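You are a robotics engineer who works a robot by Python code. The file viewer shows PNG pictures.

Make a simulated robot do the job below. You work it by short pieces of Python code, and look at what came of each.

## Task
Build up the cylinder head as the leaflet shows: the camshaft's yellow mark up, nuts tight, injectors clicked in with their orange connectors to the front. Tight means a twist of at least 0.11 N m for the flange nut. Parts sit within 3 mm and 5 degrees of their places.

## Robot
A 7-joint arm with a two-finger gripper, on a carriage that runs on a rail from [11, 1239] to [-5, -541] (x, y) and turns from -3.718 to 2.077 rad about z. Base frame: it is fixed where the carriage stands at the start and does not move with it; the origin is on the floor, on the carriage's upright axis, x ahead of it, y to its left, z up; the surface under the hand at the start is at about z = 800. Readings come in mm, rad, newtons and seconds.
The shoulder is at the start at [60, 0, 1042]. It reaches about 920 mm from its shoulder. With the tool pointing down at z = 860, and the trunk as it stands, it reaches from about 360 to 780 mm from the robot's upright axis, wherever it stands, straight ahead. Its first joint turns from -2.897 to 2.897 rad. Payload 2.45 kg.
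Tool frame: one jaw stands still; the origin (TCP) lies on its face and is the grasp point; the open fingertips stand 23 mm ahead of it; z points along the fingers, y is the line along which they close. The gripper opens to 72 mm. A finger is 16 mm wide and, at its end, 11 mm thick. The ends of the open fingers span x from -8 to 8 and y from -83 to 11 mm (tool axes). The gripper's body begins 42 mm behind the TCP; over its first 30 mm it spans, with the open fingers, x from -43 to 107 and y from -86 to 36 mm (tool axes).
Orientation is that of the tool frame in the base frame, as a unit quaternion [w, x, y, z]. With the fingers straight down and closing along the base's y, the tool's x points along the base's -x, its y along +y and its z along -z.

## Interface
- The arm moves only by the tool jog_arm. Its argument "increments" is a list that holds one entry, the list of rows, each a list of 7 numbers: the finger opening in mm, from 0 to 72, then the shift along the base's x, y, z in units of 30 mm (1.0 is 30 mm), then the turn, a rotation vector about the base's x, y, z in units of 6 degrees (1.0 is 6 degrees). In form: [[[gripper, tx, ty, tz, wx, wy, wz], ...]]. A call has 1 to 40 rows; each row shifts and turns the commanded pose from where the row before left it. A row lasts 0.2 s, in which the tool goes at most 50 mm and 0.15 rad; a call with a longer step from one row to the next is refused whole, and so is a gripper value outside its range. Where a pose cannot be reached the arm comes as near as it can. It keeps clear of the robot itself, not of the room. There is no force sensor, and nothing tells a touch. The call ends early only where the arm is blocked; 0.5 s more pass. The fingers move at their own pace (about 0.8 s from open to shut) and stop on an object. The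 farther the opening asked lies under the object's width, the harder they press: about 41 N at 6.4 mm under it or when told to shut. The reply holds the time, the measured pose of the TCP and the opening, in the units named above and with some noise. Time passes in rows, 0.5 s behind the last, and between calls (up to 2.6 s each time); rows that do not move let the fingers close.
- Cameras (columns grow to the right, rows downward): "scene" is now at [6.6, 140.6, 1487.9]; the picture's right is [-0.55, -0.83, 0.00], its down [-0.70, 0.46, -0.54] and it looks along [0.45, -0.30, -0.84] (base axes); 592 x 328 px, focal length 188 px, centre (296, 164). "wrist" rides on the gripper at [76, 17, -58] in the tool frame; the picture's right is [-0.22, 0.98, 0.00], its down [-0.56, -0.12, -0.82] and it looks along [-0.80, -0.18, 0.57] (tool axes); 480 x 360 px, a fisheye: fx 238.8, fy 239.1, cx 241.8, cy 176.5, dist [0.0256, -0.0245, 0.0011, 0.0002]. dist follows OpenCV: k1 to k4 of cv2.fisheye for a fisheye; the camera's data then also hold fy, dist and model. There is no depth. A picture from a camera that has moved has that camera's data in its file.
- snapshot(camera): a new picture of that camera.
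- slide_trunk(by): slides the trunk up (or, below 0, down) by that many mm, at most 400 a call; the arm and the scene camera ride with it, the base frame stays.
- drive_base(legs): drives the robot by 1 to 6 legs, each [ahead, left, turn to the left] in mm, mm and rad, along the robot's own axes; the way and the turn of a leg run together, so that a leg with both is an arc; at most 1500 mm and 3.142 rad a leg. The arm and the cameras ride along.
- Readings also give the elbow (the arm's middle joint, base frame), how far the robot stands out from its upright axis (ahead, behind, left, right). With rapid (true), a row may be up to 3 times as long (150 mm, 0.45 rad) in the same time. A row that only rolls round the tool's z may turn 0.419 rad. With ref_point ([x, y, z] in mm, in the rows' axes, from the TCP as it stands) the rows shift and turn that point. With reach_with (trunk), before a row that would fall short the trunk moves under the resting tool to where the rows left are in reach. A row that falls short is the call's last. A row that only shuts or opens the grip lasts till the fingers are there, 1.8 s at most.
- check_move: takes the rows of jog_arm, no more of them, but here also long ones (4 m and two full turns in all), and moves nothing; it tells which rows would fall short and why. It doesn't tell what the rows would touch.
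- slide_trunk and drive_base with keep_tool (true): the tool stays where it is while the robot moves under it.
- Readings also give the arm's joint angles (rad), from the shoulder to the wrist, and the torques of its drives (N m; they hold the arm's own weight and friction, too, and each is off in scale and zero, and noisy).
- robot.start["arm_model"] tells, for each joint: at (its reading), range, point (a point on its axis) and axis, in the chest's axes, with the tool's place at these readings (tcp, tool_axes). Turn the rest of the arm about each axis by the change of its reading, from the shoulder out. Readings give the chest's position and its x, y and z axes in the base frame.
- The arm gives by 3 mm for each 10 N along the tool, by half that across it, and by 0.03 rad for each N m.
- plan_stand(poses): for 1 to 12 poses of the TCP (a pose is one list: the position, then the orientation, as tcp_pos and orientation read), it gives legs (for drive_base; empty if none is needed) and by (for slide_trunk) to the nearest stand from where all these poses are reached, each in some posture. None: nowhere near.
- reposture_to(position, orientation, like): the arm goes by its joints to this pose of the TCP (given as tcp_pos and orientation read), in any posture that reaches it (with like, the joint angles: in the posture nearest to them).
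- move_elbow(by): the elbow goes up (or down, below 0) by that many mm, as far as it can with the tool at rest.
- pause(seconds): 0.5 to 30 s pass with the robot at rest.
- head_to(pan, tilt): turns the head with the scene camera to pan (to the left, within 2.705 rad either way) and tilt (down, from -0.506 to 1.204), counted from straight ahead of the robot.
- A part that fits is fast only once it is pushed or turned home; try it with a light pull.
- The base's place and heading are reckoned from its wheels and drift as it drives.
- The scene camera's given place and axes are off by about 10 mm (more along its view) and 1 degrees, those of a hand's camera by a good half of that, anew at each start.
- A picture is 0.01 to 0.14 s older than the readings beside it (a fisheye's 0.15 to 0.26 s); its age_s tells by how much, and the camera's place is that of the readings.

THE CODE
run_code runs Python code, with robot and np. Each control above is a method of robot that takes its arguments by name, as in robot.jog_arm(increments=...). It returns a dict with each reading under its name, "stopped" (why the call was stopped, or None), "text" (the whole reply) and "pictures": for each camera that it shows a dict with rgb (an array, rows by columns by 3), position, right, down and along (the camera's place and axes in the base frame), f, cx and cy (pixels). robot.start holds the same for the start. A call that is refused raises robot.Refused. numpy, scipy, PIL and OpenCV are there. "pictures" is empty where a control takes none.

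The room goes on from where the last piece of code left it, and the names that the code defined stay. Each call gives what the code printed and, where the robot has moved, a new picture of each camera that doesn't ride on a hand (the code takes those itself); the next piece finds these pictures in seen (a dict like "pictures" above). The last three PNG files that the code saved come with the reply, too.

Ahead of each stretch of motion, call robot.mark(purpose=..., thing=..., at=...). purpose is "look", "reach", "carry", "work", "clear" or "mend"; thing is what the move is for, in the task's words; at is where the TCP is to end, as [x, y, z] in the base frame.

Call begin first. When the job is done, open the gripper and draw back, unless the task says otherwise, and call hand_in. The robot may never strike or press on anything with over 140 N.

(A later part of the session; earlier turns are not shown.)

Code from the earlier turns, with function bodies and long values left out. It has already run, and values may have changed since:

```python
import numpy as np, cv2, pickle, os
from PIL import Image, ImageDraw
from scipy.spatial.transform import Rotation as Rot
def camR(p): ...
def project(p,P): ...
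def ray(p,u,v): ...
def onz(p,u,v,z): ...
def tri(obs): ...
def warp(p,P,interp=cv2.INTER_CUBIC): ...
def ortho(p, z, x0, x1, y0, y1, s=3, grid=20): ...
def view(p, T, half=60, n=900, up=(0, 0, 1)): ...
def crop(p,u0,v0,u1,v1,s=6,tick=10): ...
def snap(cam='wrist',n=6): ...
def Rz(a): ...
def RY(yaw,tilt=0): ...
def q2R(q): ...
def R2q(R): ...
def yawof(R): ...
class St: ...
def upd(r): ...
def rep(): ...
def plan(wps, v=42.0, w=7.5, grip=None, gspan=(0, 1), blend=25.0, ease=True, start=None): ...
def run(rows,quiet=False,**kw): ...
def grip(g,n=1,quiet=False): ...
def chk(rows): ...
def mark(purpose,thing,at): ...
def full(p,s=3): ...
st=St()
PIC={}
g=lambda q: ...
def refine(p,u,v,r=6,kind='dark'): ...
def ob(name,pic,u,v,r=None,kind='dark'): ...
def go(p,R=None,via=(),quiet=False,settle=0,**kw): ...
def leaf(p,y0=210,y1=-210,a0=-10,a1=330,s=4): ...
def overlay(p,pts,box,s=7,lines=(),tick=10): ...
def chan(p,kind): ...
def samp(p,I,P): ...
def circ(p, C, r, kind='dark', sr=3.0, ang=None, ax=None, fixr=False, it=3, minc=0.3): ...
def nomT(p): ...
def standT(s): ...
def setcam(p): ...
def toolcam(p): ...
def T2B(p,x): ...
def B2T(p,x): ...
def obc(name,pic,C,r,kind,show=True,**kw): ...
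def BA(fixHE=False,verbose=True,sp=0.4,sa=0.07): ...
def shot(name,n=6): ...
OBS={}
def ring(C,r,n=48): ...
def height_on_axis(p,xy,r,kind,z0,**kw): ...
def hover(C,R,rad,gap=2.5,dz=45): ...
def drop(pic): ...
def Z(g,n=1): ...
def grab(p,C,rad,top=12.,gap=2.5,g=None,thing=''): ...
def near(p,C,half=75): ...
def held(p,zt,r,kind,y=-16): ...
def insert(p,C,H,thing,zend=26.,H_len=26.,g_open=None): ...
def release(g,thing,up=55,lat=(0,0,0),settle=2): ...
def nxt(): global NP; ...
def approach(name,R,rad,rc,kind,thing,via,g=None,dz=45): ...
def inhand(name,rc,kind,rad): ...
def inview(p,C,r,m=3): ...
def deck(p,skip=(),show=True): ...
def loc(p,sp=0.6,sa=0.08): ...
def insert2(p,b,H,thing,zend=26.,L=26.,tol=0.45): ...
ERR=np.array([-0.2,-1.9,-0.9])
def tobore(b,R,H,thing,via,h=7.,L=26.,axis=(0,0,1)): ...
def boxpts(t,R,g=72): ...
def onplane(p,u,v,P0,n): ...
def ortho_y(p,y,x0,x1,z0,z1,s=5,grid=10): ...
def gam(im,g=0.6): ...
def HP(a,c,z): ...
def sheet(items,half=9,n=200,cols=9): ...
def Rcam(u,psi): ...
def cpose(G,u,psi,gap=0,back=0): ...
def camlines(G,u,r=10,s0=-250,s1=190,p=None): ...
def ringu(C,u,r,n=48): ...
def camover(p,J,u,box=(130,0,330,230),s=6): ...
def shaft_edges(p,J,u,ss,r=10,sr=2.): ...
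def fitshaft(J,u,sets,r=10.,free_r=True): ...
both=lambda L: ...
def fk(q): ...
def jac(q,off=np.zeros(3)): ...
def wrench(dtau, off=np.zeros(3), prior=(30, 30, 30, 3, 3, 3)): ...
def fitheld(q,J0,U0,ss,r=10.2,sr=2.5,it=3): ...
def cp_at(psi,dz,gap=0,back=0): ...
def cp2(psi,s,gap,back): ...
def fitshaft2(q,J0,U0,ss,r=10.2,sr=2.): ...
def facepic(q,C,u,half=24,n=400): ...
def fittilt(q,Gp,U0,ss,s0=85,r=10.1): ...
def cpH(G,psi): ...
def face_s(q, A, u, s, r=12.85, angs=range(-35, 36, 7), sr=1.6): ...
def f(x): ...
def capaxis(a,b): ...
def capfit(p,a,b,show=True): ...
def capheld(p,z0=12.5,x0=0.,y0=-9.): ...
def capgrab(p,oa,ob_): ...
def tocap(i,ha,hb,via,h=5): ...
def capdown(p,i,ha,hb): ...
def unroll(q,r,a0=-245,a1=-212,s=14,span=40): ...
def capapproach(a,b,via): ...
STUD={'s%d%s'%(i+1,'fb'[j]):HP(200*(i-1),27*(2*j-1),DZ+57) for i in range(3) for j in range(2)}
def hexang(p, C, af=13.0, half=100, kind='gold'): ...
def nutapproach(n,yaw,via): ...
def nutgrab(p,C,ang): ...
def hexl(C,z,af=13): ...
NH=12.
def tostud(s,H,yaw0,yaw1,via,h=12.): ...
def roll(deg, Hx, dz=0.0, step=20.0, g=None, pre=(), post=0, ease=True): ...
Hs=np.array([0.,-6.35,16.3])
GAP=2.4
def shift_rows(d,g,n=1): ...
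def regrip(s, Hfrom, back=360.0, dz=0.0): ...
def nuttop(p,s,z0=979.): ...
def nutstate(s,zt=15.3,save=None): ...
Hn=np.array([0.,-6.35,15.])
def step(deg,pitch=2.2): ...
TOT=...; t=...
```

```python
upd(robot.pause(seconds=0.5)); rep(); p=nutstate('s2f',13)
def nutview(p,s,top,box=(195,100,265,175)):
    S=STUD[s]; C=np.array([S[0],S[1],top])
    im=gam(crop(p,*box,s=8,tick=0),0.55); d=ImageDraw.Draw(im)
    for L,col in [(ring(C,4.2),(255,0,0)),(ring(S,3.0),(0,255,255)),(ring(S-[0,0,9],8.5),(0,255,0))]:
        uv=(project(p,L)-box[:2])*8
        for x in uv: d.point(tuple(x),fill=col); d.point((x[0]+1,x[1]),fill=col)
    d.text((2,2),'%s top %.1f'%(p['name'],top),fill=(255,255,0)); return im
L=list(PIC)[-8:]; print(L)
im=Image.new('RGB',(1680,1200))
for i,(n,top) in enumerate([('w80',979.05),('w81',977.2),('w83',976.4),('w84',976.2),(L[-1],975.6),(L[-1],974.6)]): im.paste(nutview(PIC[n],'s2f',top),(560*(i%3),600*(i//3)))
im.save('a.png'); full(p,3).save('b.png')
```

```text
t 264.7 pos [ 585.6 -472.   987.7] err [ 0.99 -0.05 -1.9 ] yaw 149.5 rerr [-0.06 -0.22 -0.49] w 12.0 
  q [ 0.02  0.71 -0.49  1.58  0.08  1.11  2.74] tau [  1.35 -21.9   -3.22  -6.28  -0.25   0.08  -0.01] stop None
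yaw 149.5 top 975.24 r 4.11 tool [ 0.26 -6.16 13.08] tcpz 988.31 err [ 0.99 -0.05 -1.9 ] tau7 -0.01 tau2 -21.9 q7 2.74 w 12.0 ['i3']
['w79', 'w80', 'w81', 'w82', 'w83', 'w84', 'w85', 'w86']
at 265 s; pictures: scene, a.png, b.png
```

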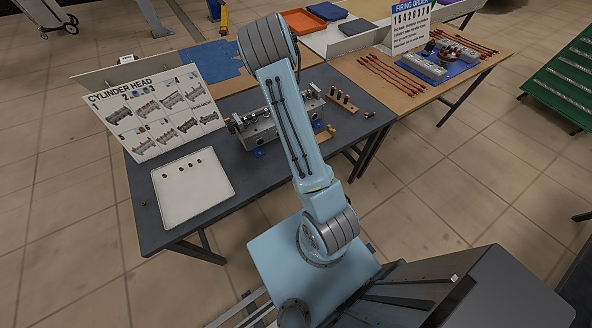

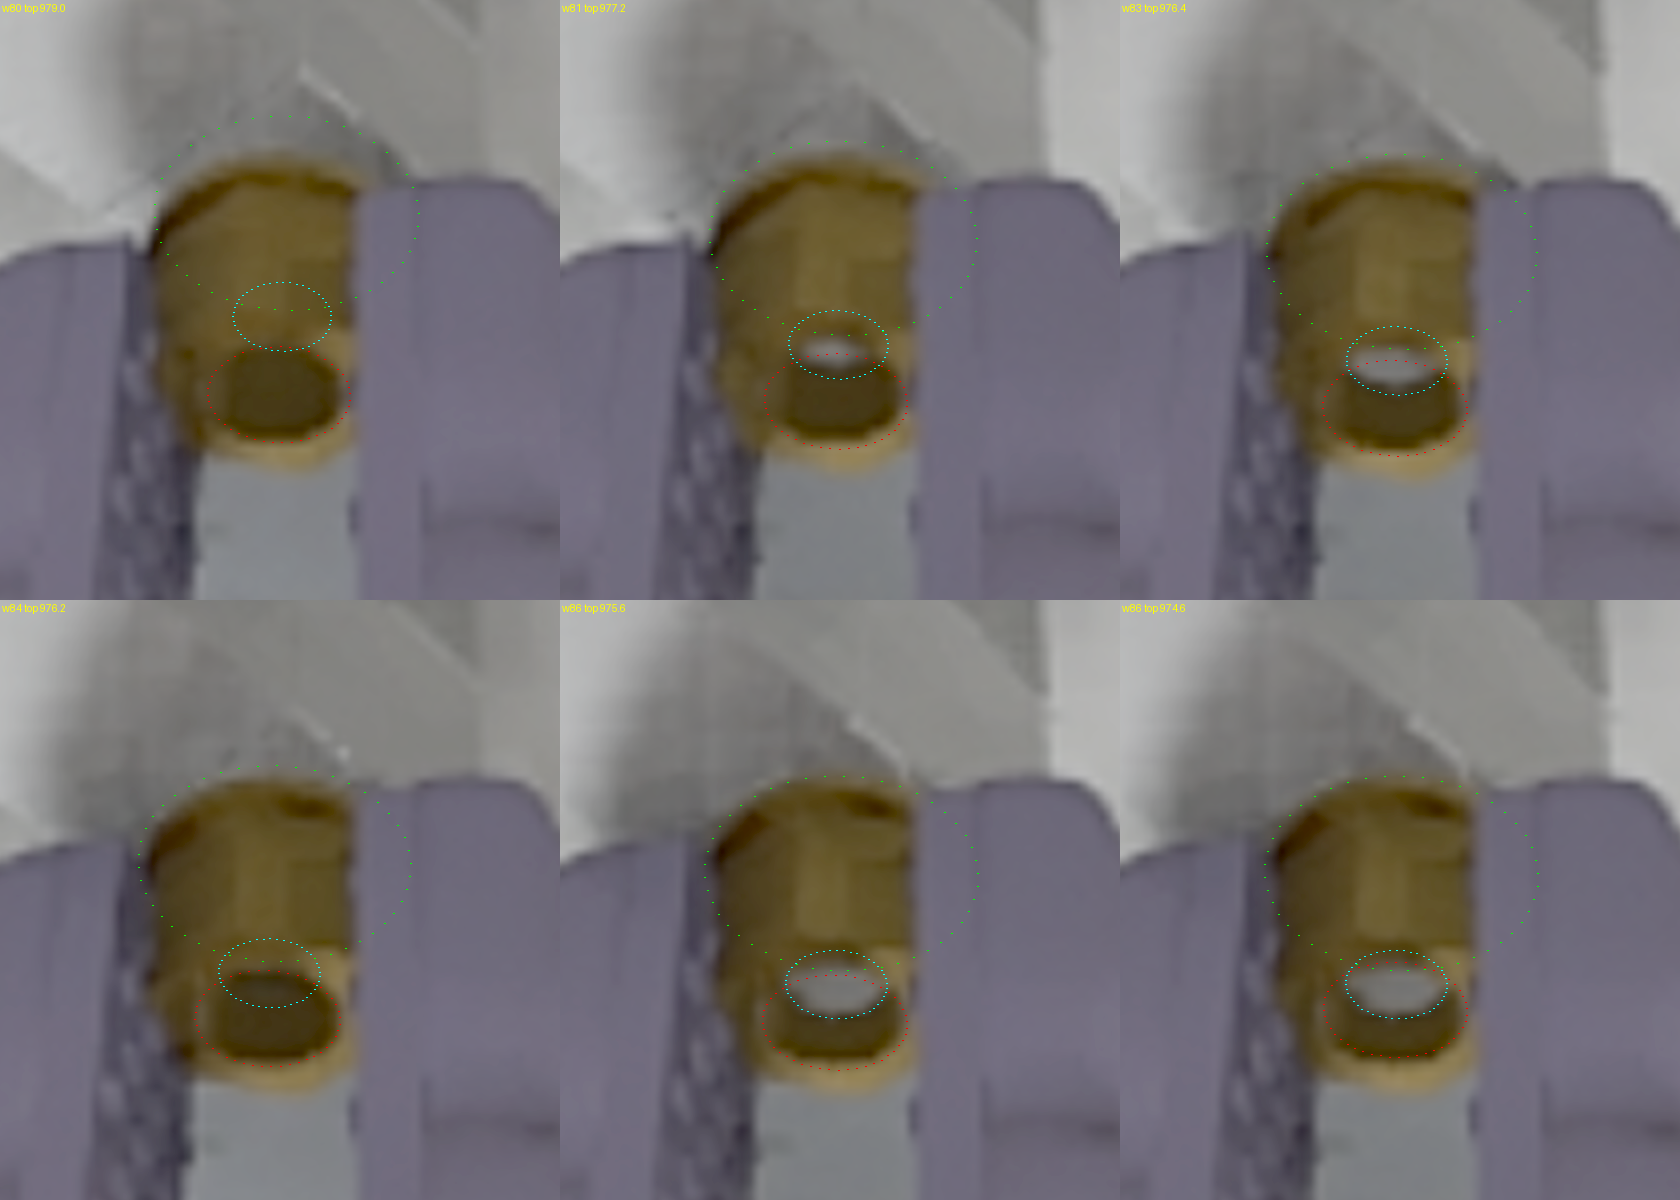

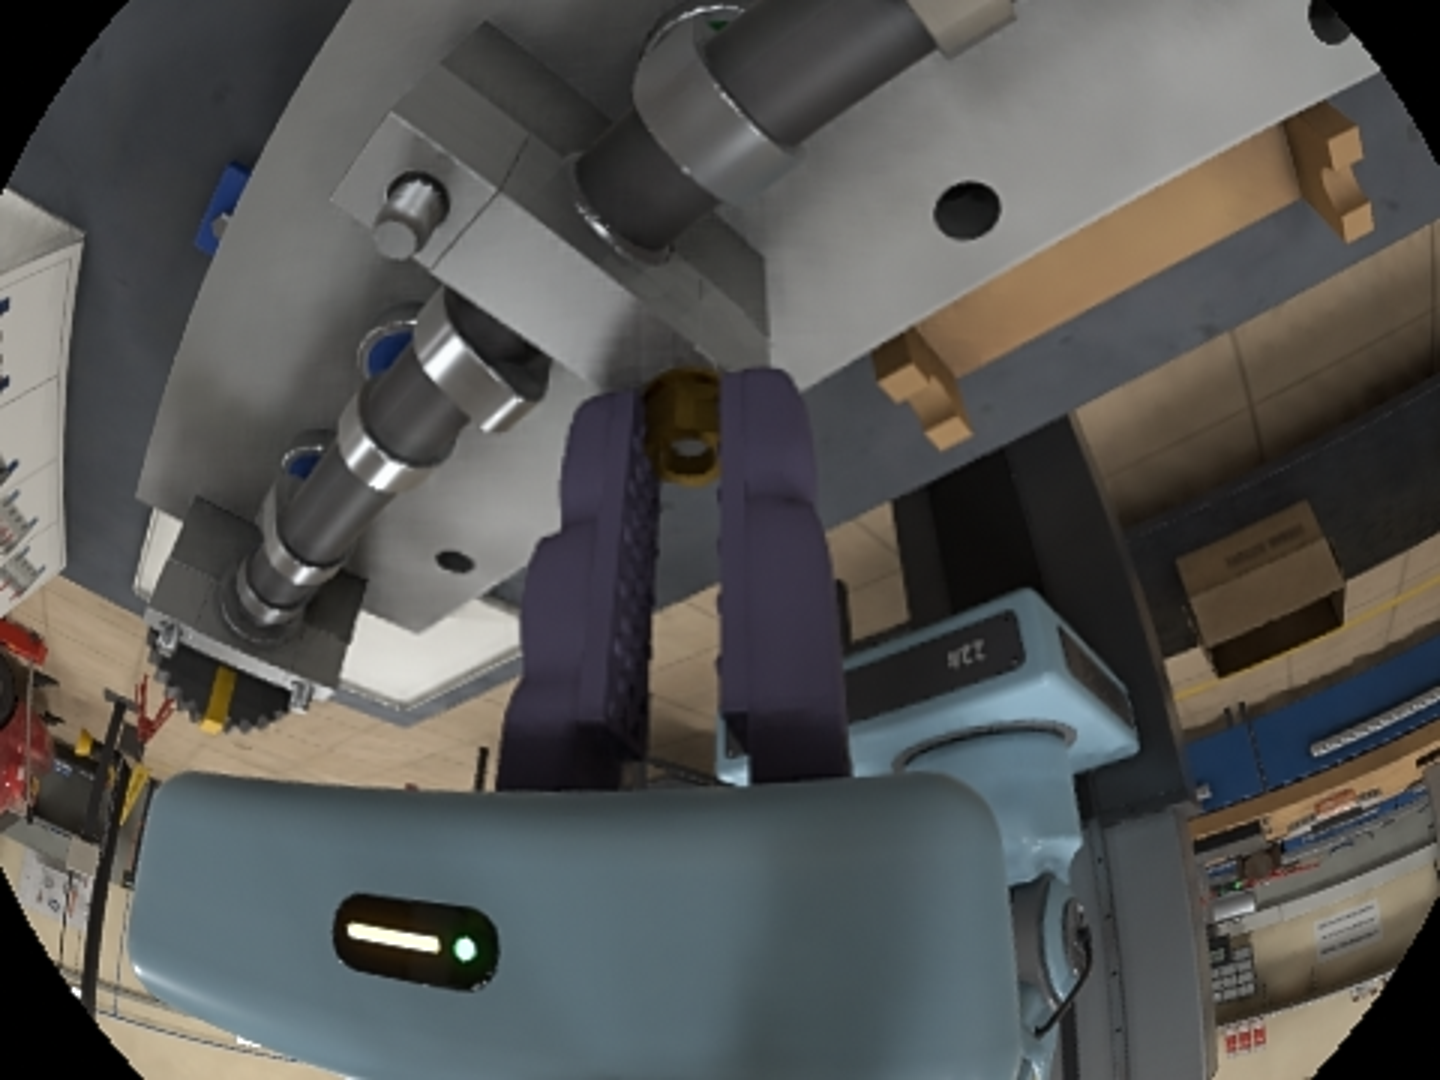

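```python
regrip('s2f',Hn,back=240,dz=1.8); t=0
for k in range(12):
    if abs(t)>0.13: break
    t=step(-20,1.25); TOT+=20
print(TOT); upd(robot.pause(seconds=0.5)); p=nutstate('s2f',14.5); nutview(p,'s2f',974.8).save('a.png')
```

```text
yaw 10.0 tau7 -0.02 yawerr -0.60 w 11.7 z 989.3 errz -2.0
yaw -10.0 tau7 0.03 yawerr -0.21 w 11.7 z 988.9 errz -2.4
yaw -30.0 tau7 0.09 yawerr -0.38 w 11.7 z 988.8 errz -2.4
yaw -50.0 tau7 0.30 yawerr 0.10 w 11.7 z 989.0 errz -2.1
1460
yaw -50.1 top 975.11 r 4.30 tool [ 0.06 -6.27 13.86] tcpz 988.99 err [-0.   -1.09 -2.13] tau7 0.15 tau2 -24.0 q7 0.41 w 11.7 ['i3']
at 275 s; pictures: scene, a.png
```

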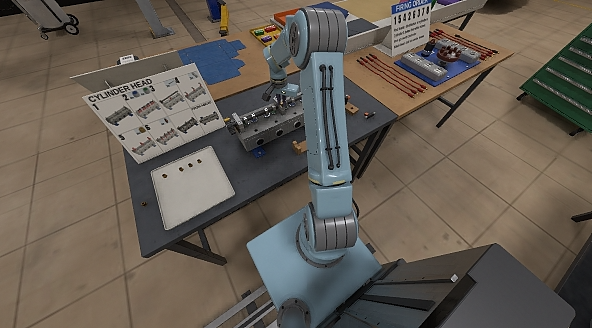

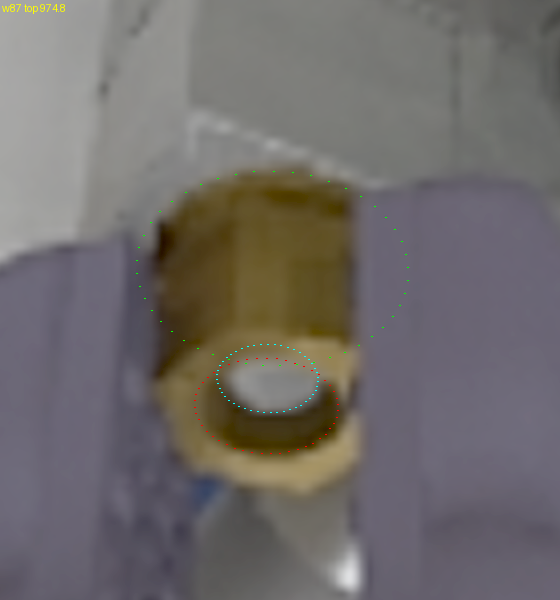

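```python
t=step(-7,0); TOT+=7
for k in range(2):
    upd(robot.pause(seconds=0.5)); print(st.tau[6],st.w,np.degrees(Rot.from_matrix(st.R@st.cR.T).as_rotvec()))
p=nutstate('s2f',14); nutview(p,'s2f',974.9).save('a.png')
```

```text
yaw -57.0 tau7 0.43 yawerr 0.28 w 11.7 z 989.0 errz -2.1
0.19 11.7 [ 0.26 -0.01  0.03]
0.33 11.7 [ 0.36 -0.06 -0.13]
yaw -57.1 top 975.09 r 4.28 tool [ 0.21 -6.32 13.62] tcpz 988.73 err [-0.06 -0.87 -2.13] tau7 0.33 tau2 -23.8 q7 0.52 w 11.7 ['i3', 'i4']
at 277 s; pictures: scene, a.png
```

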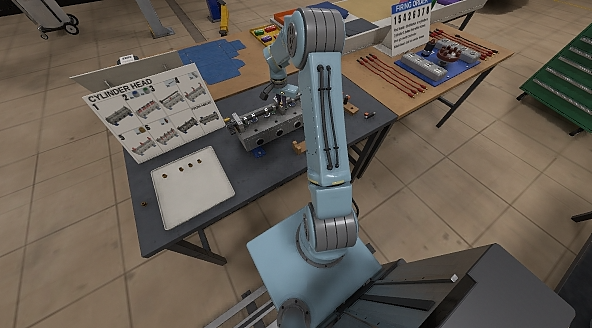

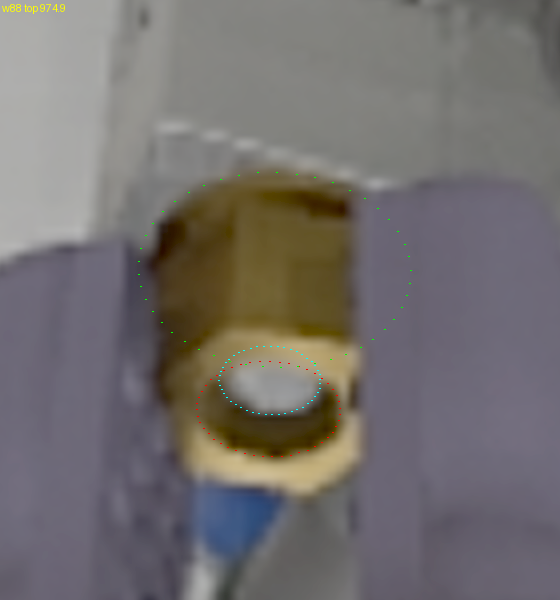

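```python
import inspect
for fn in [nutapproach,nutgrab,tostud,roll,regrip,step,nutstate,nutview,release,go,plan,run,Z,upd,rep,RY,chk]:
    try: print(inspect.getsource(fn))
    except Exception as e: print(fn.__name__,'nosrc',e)
rep()
```

```text
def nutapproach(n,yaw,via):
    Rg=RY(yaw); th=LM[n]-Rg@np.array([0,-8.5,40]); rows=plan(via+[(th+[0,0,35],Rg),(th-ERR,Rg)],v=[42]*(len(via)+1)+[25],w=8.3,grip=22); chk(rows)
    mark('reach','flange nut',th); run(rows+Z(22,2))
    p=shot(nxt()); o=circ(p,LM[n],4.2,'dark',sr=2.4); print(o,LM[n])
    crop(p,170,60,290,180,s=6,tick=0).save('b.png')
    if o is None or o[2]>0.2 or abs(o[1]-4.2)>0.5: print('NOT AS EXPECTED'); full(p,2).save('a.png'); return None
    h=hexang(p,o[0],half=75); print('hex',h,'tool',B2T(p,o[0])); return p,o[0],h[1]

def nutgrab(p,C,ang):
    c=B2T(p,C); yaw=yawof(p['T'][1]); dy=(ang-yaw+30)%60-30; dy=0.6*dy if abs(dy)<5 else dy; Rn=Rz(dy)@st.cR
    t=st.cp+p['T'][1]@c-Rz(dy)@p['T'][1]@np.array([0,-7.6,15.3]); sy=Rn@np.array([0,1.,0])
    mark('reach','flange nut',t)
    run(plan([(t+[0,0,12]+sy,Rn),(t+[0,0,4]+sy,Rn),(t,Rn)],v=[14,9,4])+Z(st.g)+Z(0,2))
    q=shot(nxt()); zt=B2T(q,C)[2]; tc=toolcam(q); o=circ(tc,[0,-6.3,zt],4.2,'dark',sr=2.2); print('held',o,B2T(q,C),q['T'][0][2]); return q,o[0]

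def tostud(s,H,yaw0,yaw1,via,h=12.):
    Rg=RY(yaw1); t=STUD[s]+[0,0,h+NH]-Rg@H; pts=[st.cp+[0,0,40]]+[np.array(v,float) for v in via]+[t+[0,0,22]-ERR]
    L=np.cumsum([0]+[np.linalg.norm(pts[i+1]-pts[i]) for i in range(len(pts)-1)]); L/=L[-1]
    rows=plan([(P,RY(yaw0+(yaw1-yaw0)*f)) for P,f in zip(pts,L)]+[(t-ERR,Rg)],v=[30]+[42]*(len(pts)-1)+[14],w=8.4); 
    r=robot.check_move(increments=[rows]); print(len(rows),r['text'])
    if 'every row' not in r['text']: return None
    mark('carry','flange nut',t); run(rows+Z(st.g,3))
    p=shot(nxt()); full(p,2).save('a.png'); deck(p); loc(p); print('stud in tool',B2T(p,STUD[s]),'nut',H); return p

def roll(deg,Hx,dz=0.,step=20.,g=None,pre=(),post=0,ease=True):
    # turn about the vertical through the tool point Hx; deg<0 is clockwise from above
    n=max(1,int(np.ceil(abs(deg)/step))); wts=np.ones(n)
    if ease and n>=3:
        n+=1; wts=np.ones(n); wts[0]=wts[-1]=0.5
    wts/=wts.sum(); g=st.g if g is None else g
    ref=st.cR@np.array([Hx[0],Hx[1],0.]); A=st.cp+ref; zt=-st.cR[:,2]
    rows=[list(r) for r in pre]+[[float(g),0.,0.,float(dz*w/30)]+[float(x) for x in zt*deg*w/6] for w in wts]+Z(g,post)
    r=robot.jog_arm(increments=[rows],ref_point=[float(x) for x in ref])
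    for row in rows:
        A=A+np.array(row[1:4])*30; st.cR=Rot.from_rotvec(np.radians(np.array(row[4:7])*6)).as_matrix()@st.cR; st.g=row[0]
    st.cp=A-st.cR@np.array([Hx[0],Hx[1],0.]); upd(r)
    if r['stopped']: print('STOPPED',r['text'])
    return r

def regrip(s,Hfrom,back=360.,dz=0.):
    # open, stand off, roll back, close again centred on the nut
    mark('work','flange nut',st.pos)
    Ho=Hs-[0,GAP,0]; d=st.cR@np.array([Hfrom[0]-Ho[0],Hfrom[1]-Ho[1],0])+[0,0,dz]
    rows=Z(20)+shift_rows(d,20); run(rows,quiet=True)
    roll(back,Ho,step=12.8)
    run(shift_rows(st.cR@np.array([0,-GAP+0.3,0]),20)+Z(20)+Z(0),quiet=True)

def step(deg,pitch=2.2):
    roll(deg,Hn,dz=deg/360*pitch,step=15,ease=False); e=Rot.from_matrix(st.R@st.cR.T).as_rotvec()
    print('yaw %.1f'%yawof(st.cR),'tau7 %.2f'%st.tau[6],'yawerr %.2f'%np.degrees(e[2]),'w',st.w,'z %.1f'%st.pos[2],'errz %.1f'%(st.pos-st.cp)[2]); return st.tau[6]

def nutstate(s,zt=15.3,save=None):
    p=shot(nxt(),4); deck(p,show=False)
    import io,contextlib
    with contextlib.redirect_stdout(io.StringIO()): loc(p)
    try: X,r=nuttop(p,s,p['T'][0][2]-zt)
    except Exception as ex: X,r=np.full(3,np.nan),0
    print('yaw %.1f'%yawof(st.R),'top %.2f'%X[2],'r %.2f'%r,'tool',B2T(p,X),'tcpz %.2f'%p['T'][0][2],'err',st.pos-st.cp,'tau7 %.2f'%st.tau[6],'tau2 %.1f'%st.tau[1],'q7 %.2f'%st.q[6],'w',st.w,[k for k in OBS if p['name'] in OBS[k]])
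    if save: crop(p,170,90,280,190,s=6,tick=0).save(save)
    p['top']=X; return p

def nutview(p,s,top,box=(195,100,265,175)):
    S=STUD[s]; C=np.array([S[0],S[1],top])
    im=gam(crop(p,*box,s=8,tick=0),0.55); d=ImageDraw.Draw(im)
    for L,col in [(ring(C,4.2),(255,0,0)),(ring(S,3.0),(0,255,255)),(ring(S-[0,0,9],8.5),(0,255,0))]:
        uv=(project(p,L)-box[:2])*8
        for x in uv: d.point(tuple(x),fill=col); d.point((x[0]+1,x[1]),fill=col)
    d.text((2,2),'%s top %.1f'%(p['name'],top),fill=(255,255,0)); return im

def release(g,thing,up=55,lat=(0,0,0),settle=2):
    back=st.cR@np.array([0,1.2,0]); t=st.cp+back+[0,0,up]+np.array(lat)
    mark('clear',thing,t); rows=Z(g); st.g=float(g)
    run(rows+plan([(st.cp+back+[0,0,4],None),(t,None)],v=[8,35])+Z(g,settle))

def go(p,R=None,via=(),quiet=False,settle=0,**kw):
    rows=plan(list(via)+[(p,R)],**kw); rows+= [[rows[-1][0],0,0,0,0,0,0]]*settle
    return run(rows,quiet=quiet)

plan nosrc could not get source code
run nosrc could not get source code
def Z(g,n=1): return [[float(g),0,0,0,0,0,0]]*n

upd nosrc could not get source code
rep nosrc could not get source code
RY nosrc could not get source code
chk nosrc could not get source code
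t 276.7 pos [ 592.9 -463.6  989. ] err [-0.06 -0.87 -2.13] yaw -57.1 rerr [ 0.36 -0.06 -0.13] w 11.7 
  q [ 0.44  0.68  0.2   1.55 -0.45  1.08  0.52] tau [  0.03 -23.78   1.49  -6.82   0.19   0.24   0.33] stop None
at 277 s; pictures: none, as the robot has not moved
```

```python
print(Hn,Hs,GAP,NH,ERR)
release(20,'flange nut',up=42,settle=0)
r=nutapproach('N2',0,[(np.array([596,-350,1036.]),RY(-35)),(np.array([600,-215,1030.]),RY(-15)),(np.array([620,-110,975.]),RY(0))])
rep()
```

```text
[ 0.   -6.35 15.  ] [ 0.   -6.35 16.3 ] 2.4 12.0 [-0.2 -1.9 -0.9]
t 278.2 pos [ 594.6 -463.2 1032.5] err [ 0.63 -1.12 -0.63] yaw -57.1 rerr [ 0.36 -0.06 -0.13] w 20.1 
  q [ 0.45  0.63  0.23  1.5  -0.48  1.21  0.48] tau [ -0.46 -23.39   1.93  -8.34  -0.17   0.25   0.04] stop None
every row is in reach
t 281.4 pos [631.8 -36.  855.9] err [ 1.75  0.18 -1.8 ] yaw -0.5 rerr [ 0.11  0.   -0.46] w 22.2 
  q [-0.2   1.04  0.4   1.31 -0.72  1.03  0.44] tau [  0.   -28.84   3.36  -6.49  -0.15   0.14  -0.01] stop None
(array([629.61, -46.41, 816.8 ]), 4.202279168131125, 0.09228198031463064, 1.0) [629.85 -46.58 816.8 ]
hex (np.float64(0.1418571195040487), np.float64(-2.0), array([ 0.98,  0.04, -0.12])) tool [  2.27 -10.68  38.74]
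t 281.4 pos [631.8 -36.  855.9] err [ 1.75  0.18 -1.8 ] yaw -0.5 rerr [ 0.11  0.   -0.46] w 22.2 
  q [-0.2   1.04  0.4   1.31 -0.72  1.03  0.44] tau [  0.   -28.84   3.36  -6.49  -0.15   0.14  -0.01] stop None
at 281 s; pictures: scene, b.png
```

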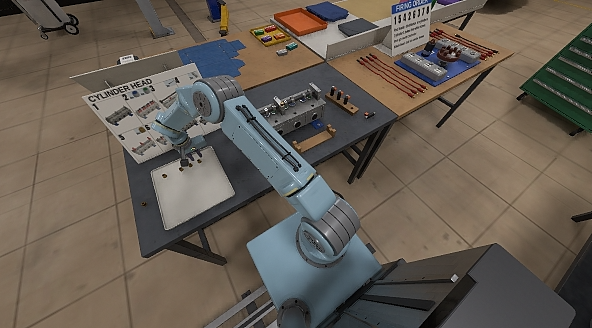

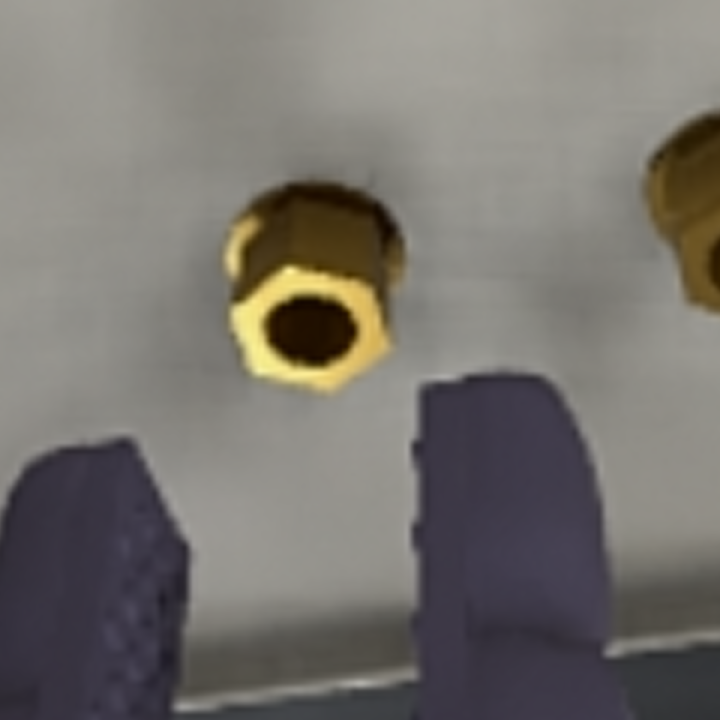

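```python
q,H=nutgrab(*r)
print(H)
y0=yawof(st.cR)
if abs(H[0])<1.5 and abs(H[1]+6.3)<1 and 10.5<st.w<13.5:
    p=tostud('s2b',H,y0,150,[[620,-130,985],[610,-215,1030],[625,-350,1035]])
rep()
```

```text
t 283.4 pos [629.3 -40.7 830.9] err [ 1.42 -1.52 -3.35] yaw -1.0 rerr [ 0.23 -0.   -0.05] w 12.2 
  q [-0.21  1.07  0.39  1.32 -0.72  0.98  0.48] tau [ -0.07 -28.68   3.39  -6.62  -0.16   0.15   0.  ] stop None
held (array([ 0.72, -5.99, 14.41]), 4.196833711796205, 0.08294281823406546, 0.8194444444444444) [-0.82 -6.85 14.41] 831.2384812457004
[ 0.72 -5.99 14.41]
23 every row is in reach
t 288.7 pos [ 639.2 -469.7 1010.4] err [-0.25  0.44 -1.47] yaw 149.7 rerr [-0.39 -0.13 -0.27] w 12.2 
  q [ 0.73  0.9   0.86  1.31 -1.11  1.45 -2.87] tau [ -0.16 -26.07   6.07  -7.1   -0.02   0.03   0.04] stop None
deck marks ['i3', 'i4']
loc [ 0.14  0.05 -0.39  0.03 -0.01  0.01] {'i3': 0.1, 'i4': 0.1}
stud in tool [ 1.   -4.19 37.53] nut [ 0.72 -5.99 14.41]
t 288.7 pos [ 639.2 -469.7 1010.4] err [-0.25  0.44 -1.47] yaw 149.7 rerr [-0.39 -0.13 -0.27] w 12.2 
  q [ 0.73  0.9   0.86  1.31 -1.11  1.45 -2.87] tau [ -0.16 -26.07   6.07  -7.1   -0.02   0.03   0.04] stop None
at 289 s; pictures: scene, a.png
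```

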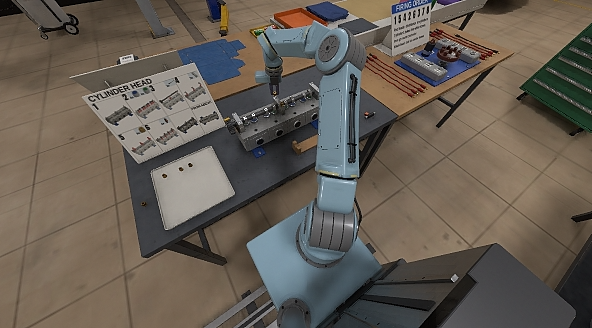

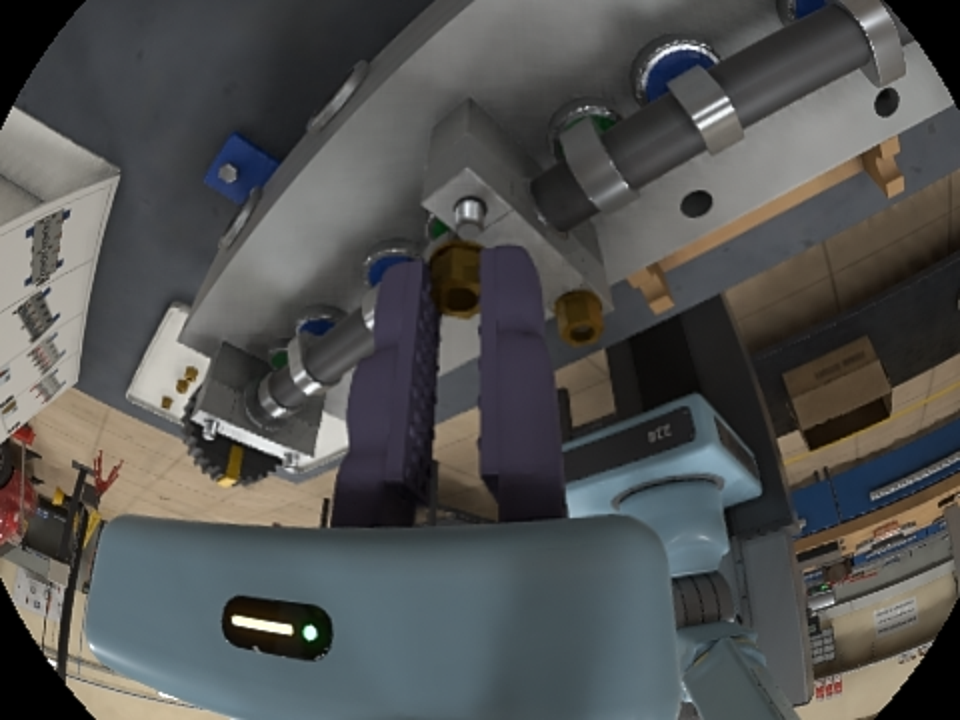

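```python
s='s2b'
tc=toolcam(p)
for zt in [13.4,14.4,15.4,16.4]:
    print(zt,circ(tc,[0,-6.3,zt],4.2,'dark',sr=2.2))
S=STUD[s]
box=(205,85,265,170); im=gam(crop(p,*box,s=9,tick=0),0.6); d=ImageDraw.Draw(im)
for L,col in [(ring(T2B(p,H),4.2),(255,0,0)),(ring(S,3.0),(0,255,255)),(ring(S-[0,0,9],4),(0,255,0))]:
    uv=(project(p,L)-box[:2])*9
    for x in uv: d.point(tuple(x),fill=col); d.point((x[0]+1,x[1]),fill=col)
im.save('b.png')
print(circ(p,S,3.0,'bright',sr=1.5),S)
```

```text
13.4 (array([ 0.58, -6.53, 13.4 ]), 5.5460539763424155, 0.3126994171119648, 0.8194444444444444)
14.4 (array([ 0.74, -5.94, 14.4 ]), 4.250998292772492, 0.08874577502720982, 0.7638888888888888)
15.4 (array([-0.33, -6.26, 15.4 ]), 4.312785762183062, 0.089363777802558, 0.7638888888888888)
16.4 (array([-1.41, -6.57, 16.4 ]), 4.3678556637565675, 0.0891016631985595, 0.7638888888888888)
(array([ 643.1 , -467.46,  972.56]), 3.004192508442969, 0.043830018486110234, 0.8333333333333334) [ 642.87 -467.21  972.56]
at 289 s; pictures: b.png
```

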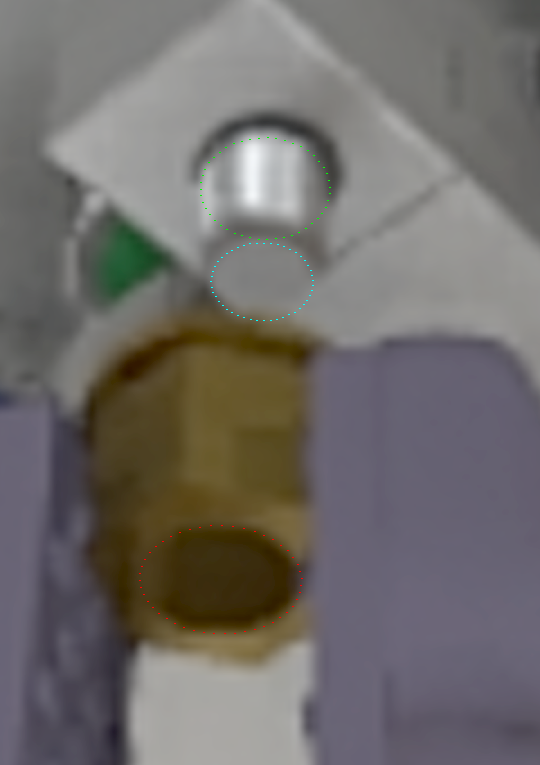

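```python
H=np.array([0.1,-6.15,15.0]); X=np.array([643.0,-467.35,972.56])
def seton(p,X,H,pre=7.5):
    c=B2T(p,X); d=p['T'][1]@np.array([c[0]-H[0],c[1]-H[1],0]); gap=c[2]-H[2]-NH; print('corr',d,'gap',gap)
    t=st.cp+d+[0,0,-gap-pre]; tau0=st.tau.copy()
    mark('carry','flange nut',t)
    go(t,via=[(st.cp+d+[0,0,-gap+3],None)],v=[8,4],settle=1)
    print('F',wrench(st.tau-tau0)); 
seton(p,X,H)
p1=nutstate(s,15.0); nutview(p1,s,p1['top'][2]).save('b.png')
```

```text
corr [-0.08 -2.28  0.01] gap 10.531456490458353
t 290.0 pos [ 640.8 -472.8  994.5] err [ 1.43 -0.37  0.65] yaw 149.7 rerr [-0.28 -0.16 -0.27] w 12.2 
  q [ 0.74  0.92  0.85  1.33 -1.11  1.42 -2.85] tau [ -0.29 -22.32   4.73  -5.34  -0.05  -0.07   0.07] stop None
F [-0.48  0.42 -7.15 -0.1  -0.22 -0.03]
yaw 149.7 top 979.86 r 4.29 tool [ 0.16 -6.15 15.11] tcpz 994.98 err [ 1.43 -0.37  0.65] tau7 0.07 tau2 -22.3 q7 -2.85 w 12.2 ['i3', 'i4']
at 290 s; pictures: scene, b.png
```

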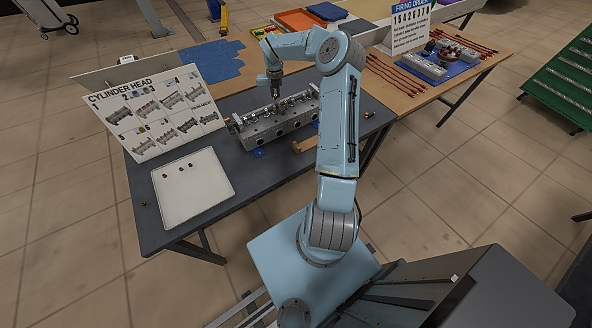

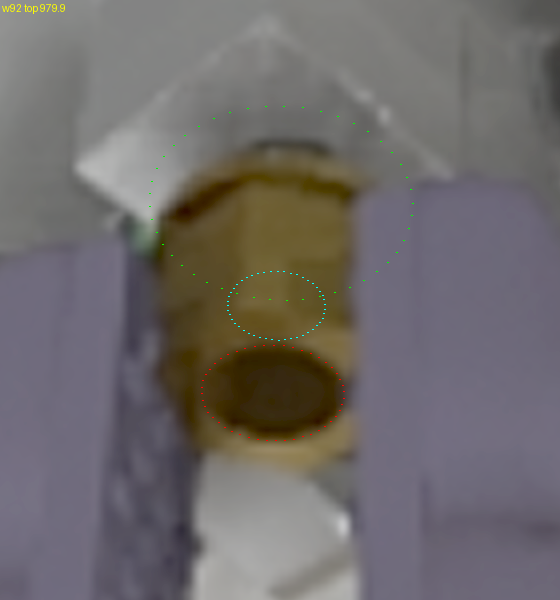

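```python
mark('work','flange nut',st.pos)
roll(-360,H,dz=-0.8,step=16,post=0)
p1=nutstate(s,15.0); nutview(p1,s,p1['top'][2]).save('b.png'); rep()
```

```text
yaw 149.9 top 979.12 r 4.29 tool [ 0.23 -6.14 14.93] tcpz 994.03 err [1.03 0.13 1.15] tau7 0.02 tau2 -23.6 q7 2.78 w 12.2 []
t 295.2 pos [ 640.4 -472.3  994.2] err [1.03 0.13 1.15] yaw 149.9 rerr [ 0.19 -0.17 -0.13] w 12.2 
  q [ 0.07  0.81 -0.41  1.33 -0.01  1.26  2.78] tau [  0.67 -23.64  -2.99  -7.14  -0.16  -0.26   0.02] stop None
at 295 s; pictures: scene, b.png
```

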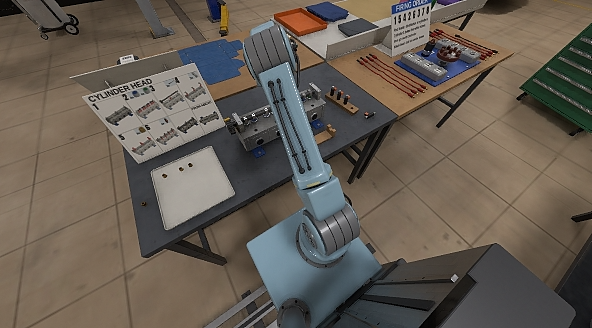

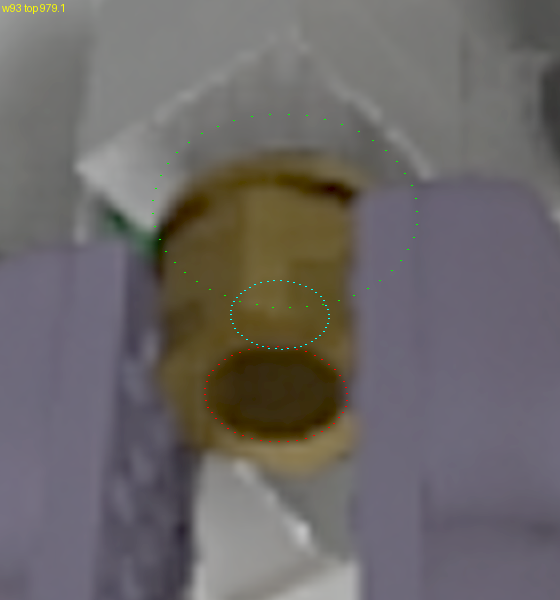

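```python
regrip(s,H,360,dz=2.2)
p1=nutstate(s,15.0)
ok=10.8<st.w<13
if ok:
    mark('work','flange nut',st.pos); roll(-360,Hn,dz=-1.25,step=16)
    p2=nutstate(s,15.0); sheet([nutview(p1,s,p1['top'][2]),nutview(p2,s,p2['top'][2])],2).save('b.png')
rep()
```

```text
yaw 149.5 top 978.60 r 4.30 tool [-0.03 -6.44 15.37] tcpz 993.99 err [ 1.19  0.31 -1.85] tau7 0.00 tau2 -25.5 q7 -2.84 w 11.9 ['i3', 'i4']
yaw 149.5 top 975.29 r 4.43 tool [-2.07 -6.77 17.22] tcpz 992.50 err [ 1.89 -0.59 -0.8 ] tau7 -0.02 tau2 -25.2 q7 2.80 w 11.9 ['i3']
Traceback (most recent call last):
  File "code103", line 6, in <module>
    p2=nutstate(s,15.0); sheet([nutview(p1,s,p1['top'][2]),nutview(p2,s,p2['top'][2])],2).save('b.png')
                         ~~~~~^^^^^^^^^^^^^^^^^^^^^^^^^^^^^^^^^^^^^^^^^^^^^^^^^^^^^^^^^^^
  File "code52", line 8, in sheet
    for i,(lab,q,C) in enumerate(items):
          ^^^^^^^^^
TypeError: cannot unpack non-iterable Image object
at 309 s; pictures: scene
```

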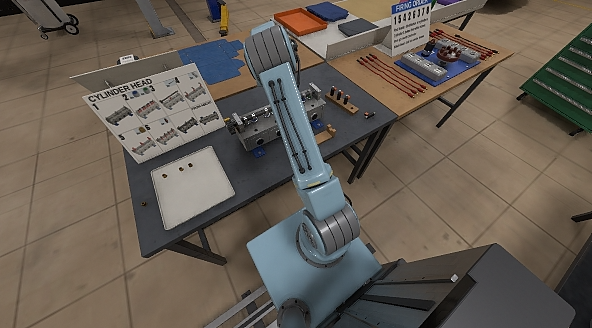

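```python
def side(ims,path='b.png'):
    W=sum(i.width for i in ims); Hh=max(i.height for i in ims); o=Image.new('RGB',(W,Hh)); x=0
    for i in ims: o.paste(i,(x,0)); x+=i.width
    o.save(path)
p2=nutstate(s,15.0); side([nutview(p1,s,p1['top'][2]),nutview(p2,s,p2['top'][2])]); rep()
```

```text
yaw 149.5 top 975.30 r 4.41 tool [-2.06 -6.77 17.21] tcpz 992.51 err [ 1.89 -0.59 -0.8 ] tau7 -0.02 tau2 -25.2 q7 2.80 w 11.9 ['i3']
t 309.3 pos [ 641.1 -473.5  993.2] err [ 1.89 -0.59 -0.8 ] yaw 149.5 rerr [-0.   -0.   -0.49] w 11.9 
  q [ 0.08  0.81 -0.4   1.33 -0.02  1.26  2.8 ] tau [  1.16 -25.19  -3.56  -7.89  -0.32  -0.49  -0.02] stop None
at 309 s; pictures: b.png
```

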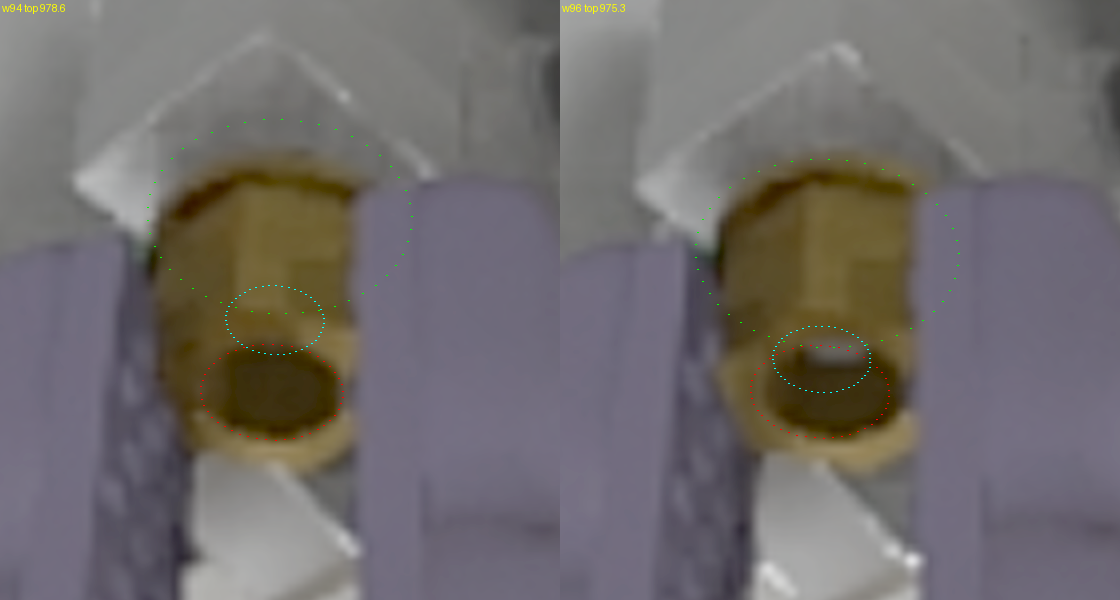

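```python
print(robot.start['arm_model'])
for extra in [15,30,45,60]:
    n=int(np.ceil(extra/10)); rows=[[0.,0,0,0,0,0,-extra/n/6]]*n
    print(extra,robot.check_move(increments=[rows])['text'])
```

```text
{'at': [0.7744, 0.18535, 0.29409, 1.80886, -0.44471, 1.3652, -0.84736], 'range': [[-2.86234, 2.86234], [-1.46608, 2.05949], [-2.56563, 2.56563], [0.03491, 2.56563], [-2.86234, 2.86234], [-2.86234, 2.86234], [-3.00197, 3.00197]], 'point': [[60.0, 0.0, -168.4], [60.0, 0.0, 0.0], [76.0, -15.7, 119.7], [147.0, -69.6, 392.2], [244.8, -120.7, 385.3], [425.4, -210.5, 296.5], [425.4, -210.5, 226.5]], 'axis': [[0.0, 0.0, -1.0], [0.6993, 0.7148, 0.0], [0.1318, -0.1289, 0.9829], [0.4656, 0.8834, 0.0534], [0.8194, -0.4075, -0.4032], [0.6493, 0.5729, -0.5002], [0.0, -0.0001, -1.0]], 'slides': [False, False, False, False, False, False, False], 'tcp': [425.4, -210.5, 114.9], 'tool_axes': [[-1.0, 0.0003, 0.0], [0.0003, 1.0, -0.0001], [0.0, -0.0001, -1.0]]}
15 every row is in reach
30 every row is in reach
45 every row is in reach
60 every row is in reach
at 309 s; pictures: scene
```

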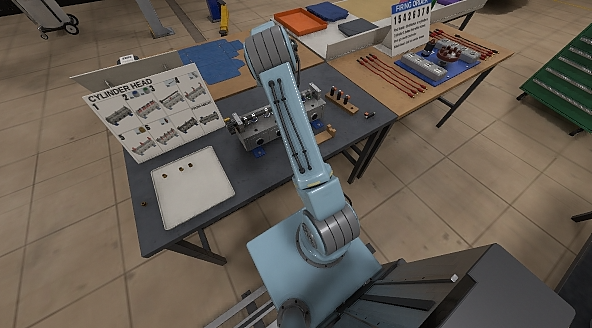

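```python
def stroke(deg=360,dzr=0.,Hfrom=None,check=True):
    regrip(s,Hn if Hfrom is None else Hfrom,360,dz=dzr)
    p1=nutstate(s,15.0)
    if not 10.8<st.w<13: print('width off'); return None
    mark('work','flange nut',st.pos); roll(-deg,Hn,dz=-1.25*deg/360,step=16)
    print('after: tau7 %.2f'%st.tau[6],'z %.1f'%st.pos[2],'err',st.pos-st.cp,'q7',st.q[6],'w',st.w); return p1
p3=stroke(360)
if p3 is not None and st.tau[6]<0.12:
    p4=stroke(310)
    side([nutview(p3,s,p3['top'][2]),nutview(p4,s,p4['top'][2])])
rep()
```

```text
yaw 149.4 top 977.57 r 4.24 tool [-0.89 -6.47 14.53] tcpz 992.11 err [ 1.94  0.27 -2.  ] tau7 0.03 tau2 -25.6 q7 -2.84 w 12.2 ['i3']
after: tau7 0.00 z 990.0 err [ 1.34 -0.23 -2.75] q7 2.812 w 12.2
yaw 149.7 top 976.16 r 4.27 tool [-0.89 -6.43 13.69] tcpz 989.88 err [ 2.09  0.63 -3.05] tau7 -0.02 tau2 -25.7 q7 -2.84 w 12.0 ['i3']
after: tau7 0.00 z 989.2 err [ 2.25  2.   -2.47] q7 2.08 w 12.0
t 336.1 pos [ 646.5 -471.9  989.2] err [ 2.25  2.   -2.47] yaw -160.7 rerr [ 0.17 -0.32 -0.66] w 12.0 
  q [ 0.22  0.79 -0.15  1.31 -0.21  1.22  2.08] tau [  2.63 -26.04  -2.81  -6.78  -0.74  -0.08   0.  ] stop None
at 336 s; pictures: scene, b.png
```

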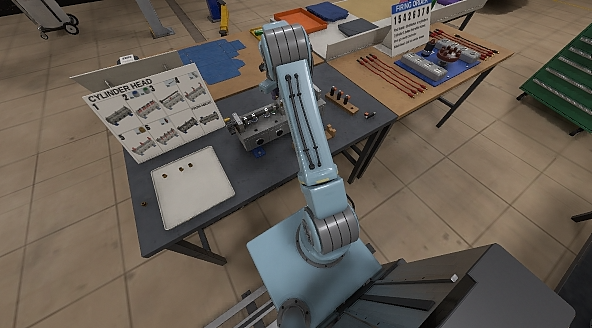

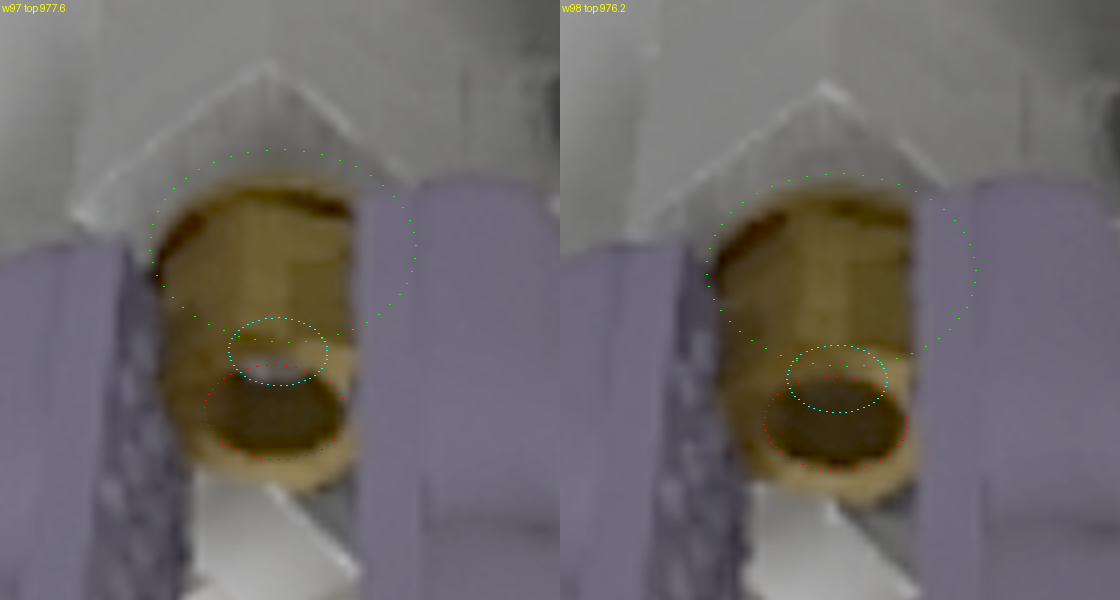

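```python
def tighten(first=25,nxt_=15,maxdeg=110,lim=0.24):
    tot=0; mark('work','flange nut',st.pos); d=first
    while tot<maxdeg:
        t=step(-d,1.25); tot+=d
        if t>=lim: break
        d=nxt_ if t<0.1 else 10
    print('total',tot,'q7',st.q[6]); return t
t=tighten(30,15,90); rep()
```

```text
yaw 170.0 tau7 0.02 yawerr -0.55 w 12.0 z 989.0 errz -2.6
yaw 155.0 tau7 -0.05 yawerr -0.65 w 12.0 z 989.0 errz -2.5
yaw 140.0 tau7 0.13 yawerr -0.24 w 12.0 z 989.8 errz -1.7
yaw 130.0 tau7 0.34 yawerr 0.05 w 12.0 z 988.4 errz -3.0
total 70 q7 2.976
t 338.5 pos [ 639.3 -471.7  988.4] err [ 2.08  0.31 -3.03] yaw 130.0 rerr [-0.15 -0.31  0.05] w 12.0 
  q [-0.06  0.86 -0.66  1.35  0.18  1.31  2.98] tau [  1.92 -25.05  -5.25  -5.95  -0.27   0.03   0.34] stop None
at 338 s; pictures: scene
```

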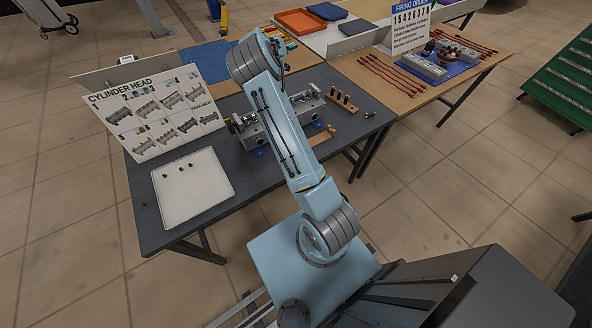

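```python
try:
    print([round(robot.snapshot(camera='wrist')[k][6],2) for k in ['joint_torques'] for _ in range(4)])
except Exception as e: print('no readings',e)
release(20,'flange nut',up=42,settle=0)
r=nutapproach('N3',0,[(np.array([636,-370,1038.]),RY(-170)),(np.array([628,-270,1036.]),RY(-115)),(np.array([622,-170,1020.]),RY(-65)),(np.array([626,-70,965.]),RY(-25))])
rep()
```

```text
no readings 'joint_torques'
t 340.0 pos [ 637.4 -474.1 1030.1] err [ 1.1  -1.32 -3.33] yaw 129.3 rerr [-0.19 -0.42 -0.67] w 20.0 
  q [-0.13  0.87 -0.85  1.3   0.23  1.47  2.87] tau [  0.22 -25.29  -4.81  -7.49  -0.05   0.17   0.05] stop None
every row is in reach
t 346.7 pos [630.9   1.4 854.1] err [ 0.26 -2.1  -3.55] yaw -0.3 rerr [ 0.11  0.46 -0.34] w 22.2 
  q [-0.39  1.06  0.17  1.21 -0.47  1.05  0.31] tau [  0.23 -29.54   1.47  -7.12  -0.11   0.06   0.04] stop None
(array([629.89,  -7.42, 816.75]), 4.2877177520472705, 0.050012487273075834, 1.0) [630.44  -6.9  816.75]
hex (np.float64(0.26210036138367404), np.float64(-1.5), array([ 1.01,  0.04, -0.13])) tool [ 1.51 -9.75 37.26]
t 346.7 pos [630.9   1.4 854.1] err [ 0.26 -2.1  -3.55] yaw -0.3 rerr [ 0.11  0.46 -0.34] w 22.2 
  q [-0.39  1.06  0.17  1.21 -0.47  1.05  0.31] tau [  0.23 -29.54   1.47  -7.12  -0.11   0.06   0.04] stop None
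at 347 s; pictures: scene, b.png
```

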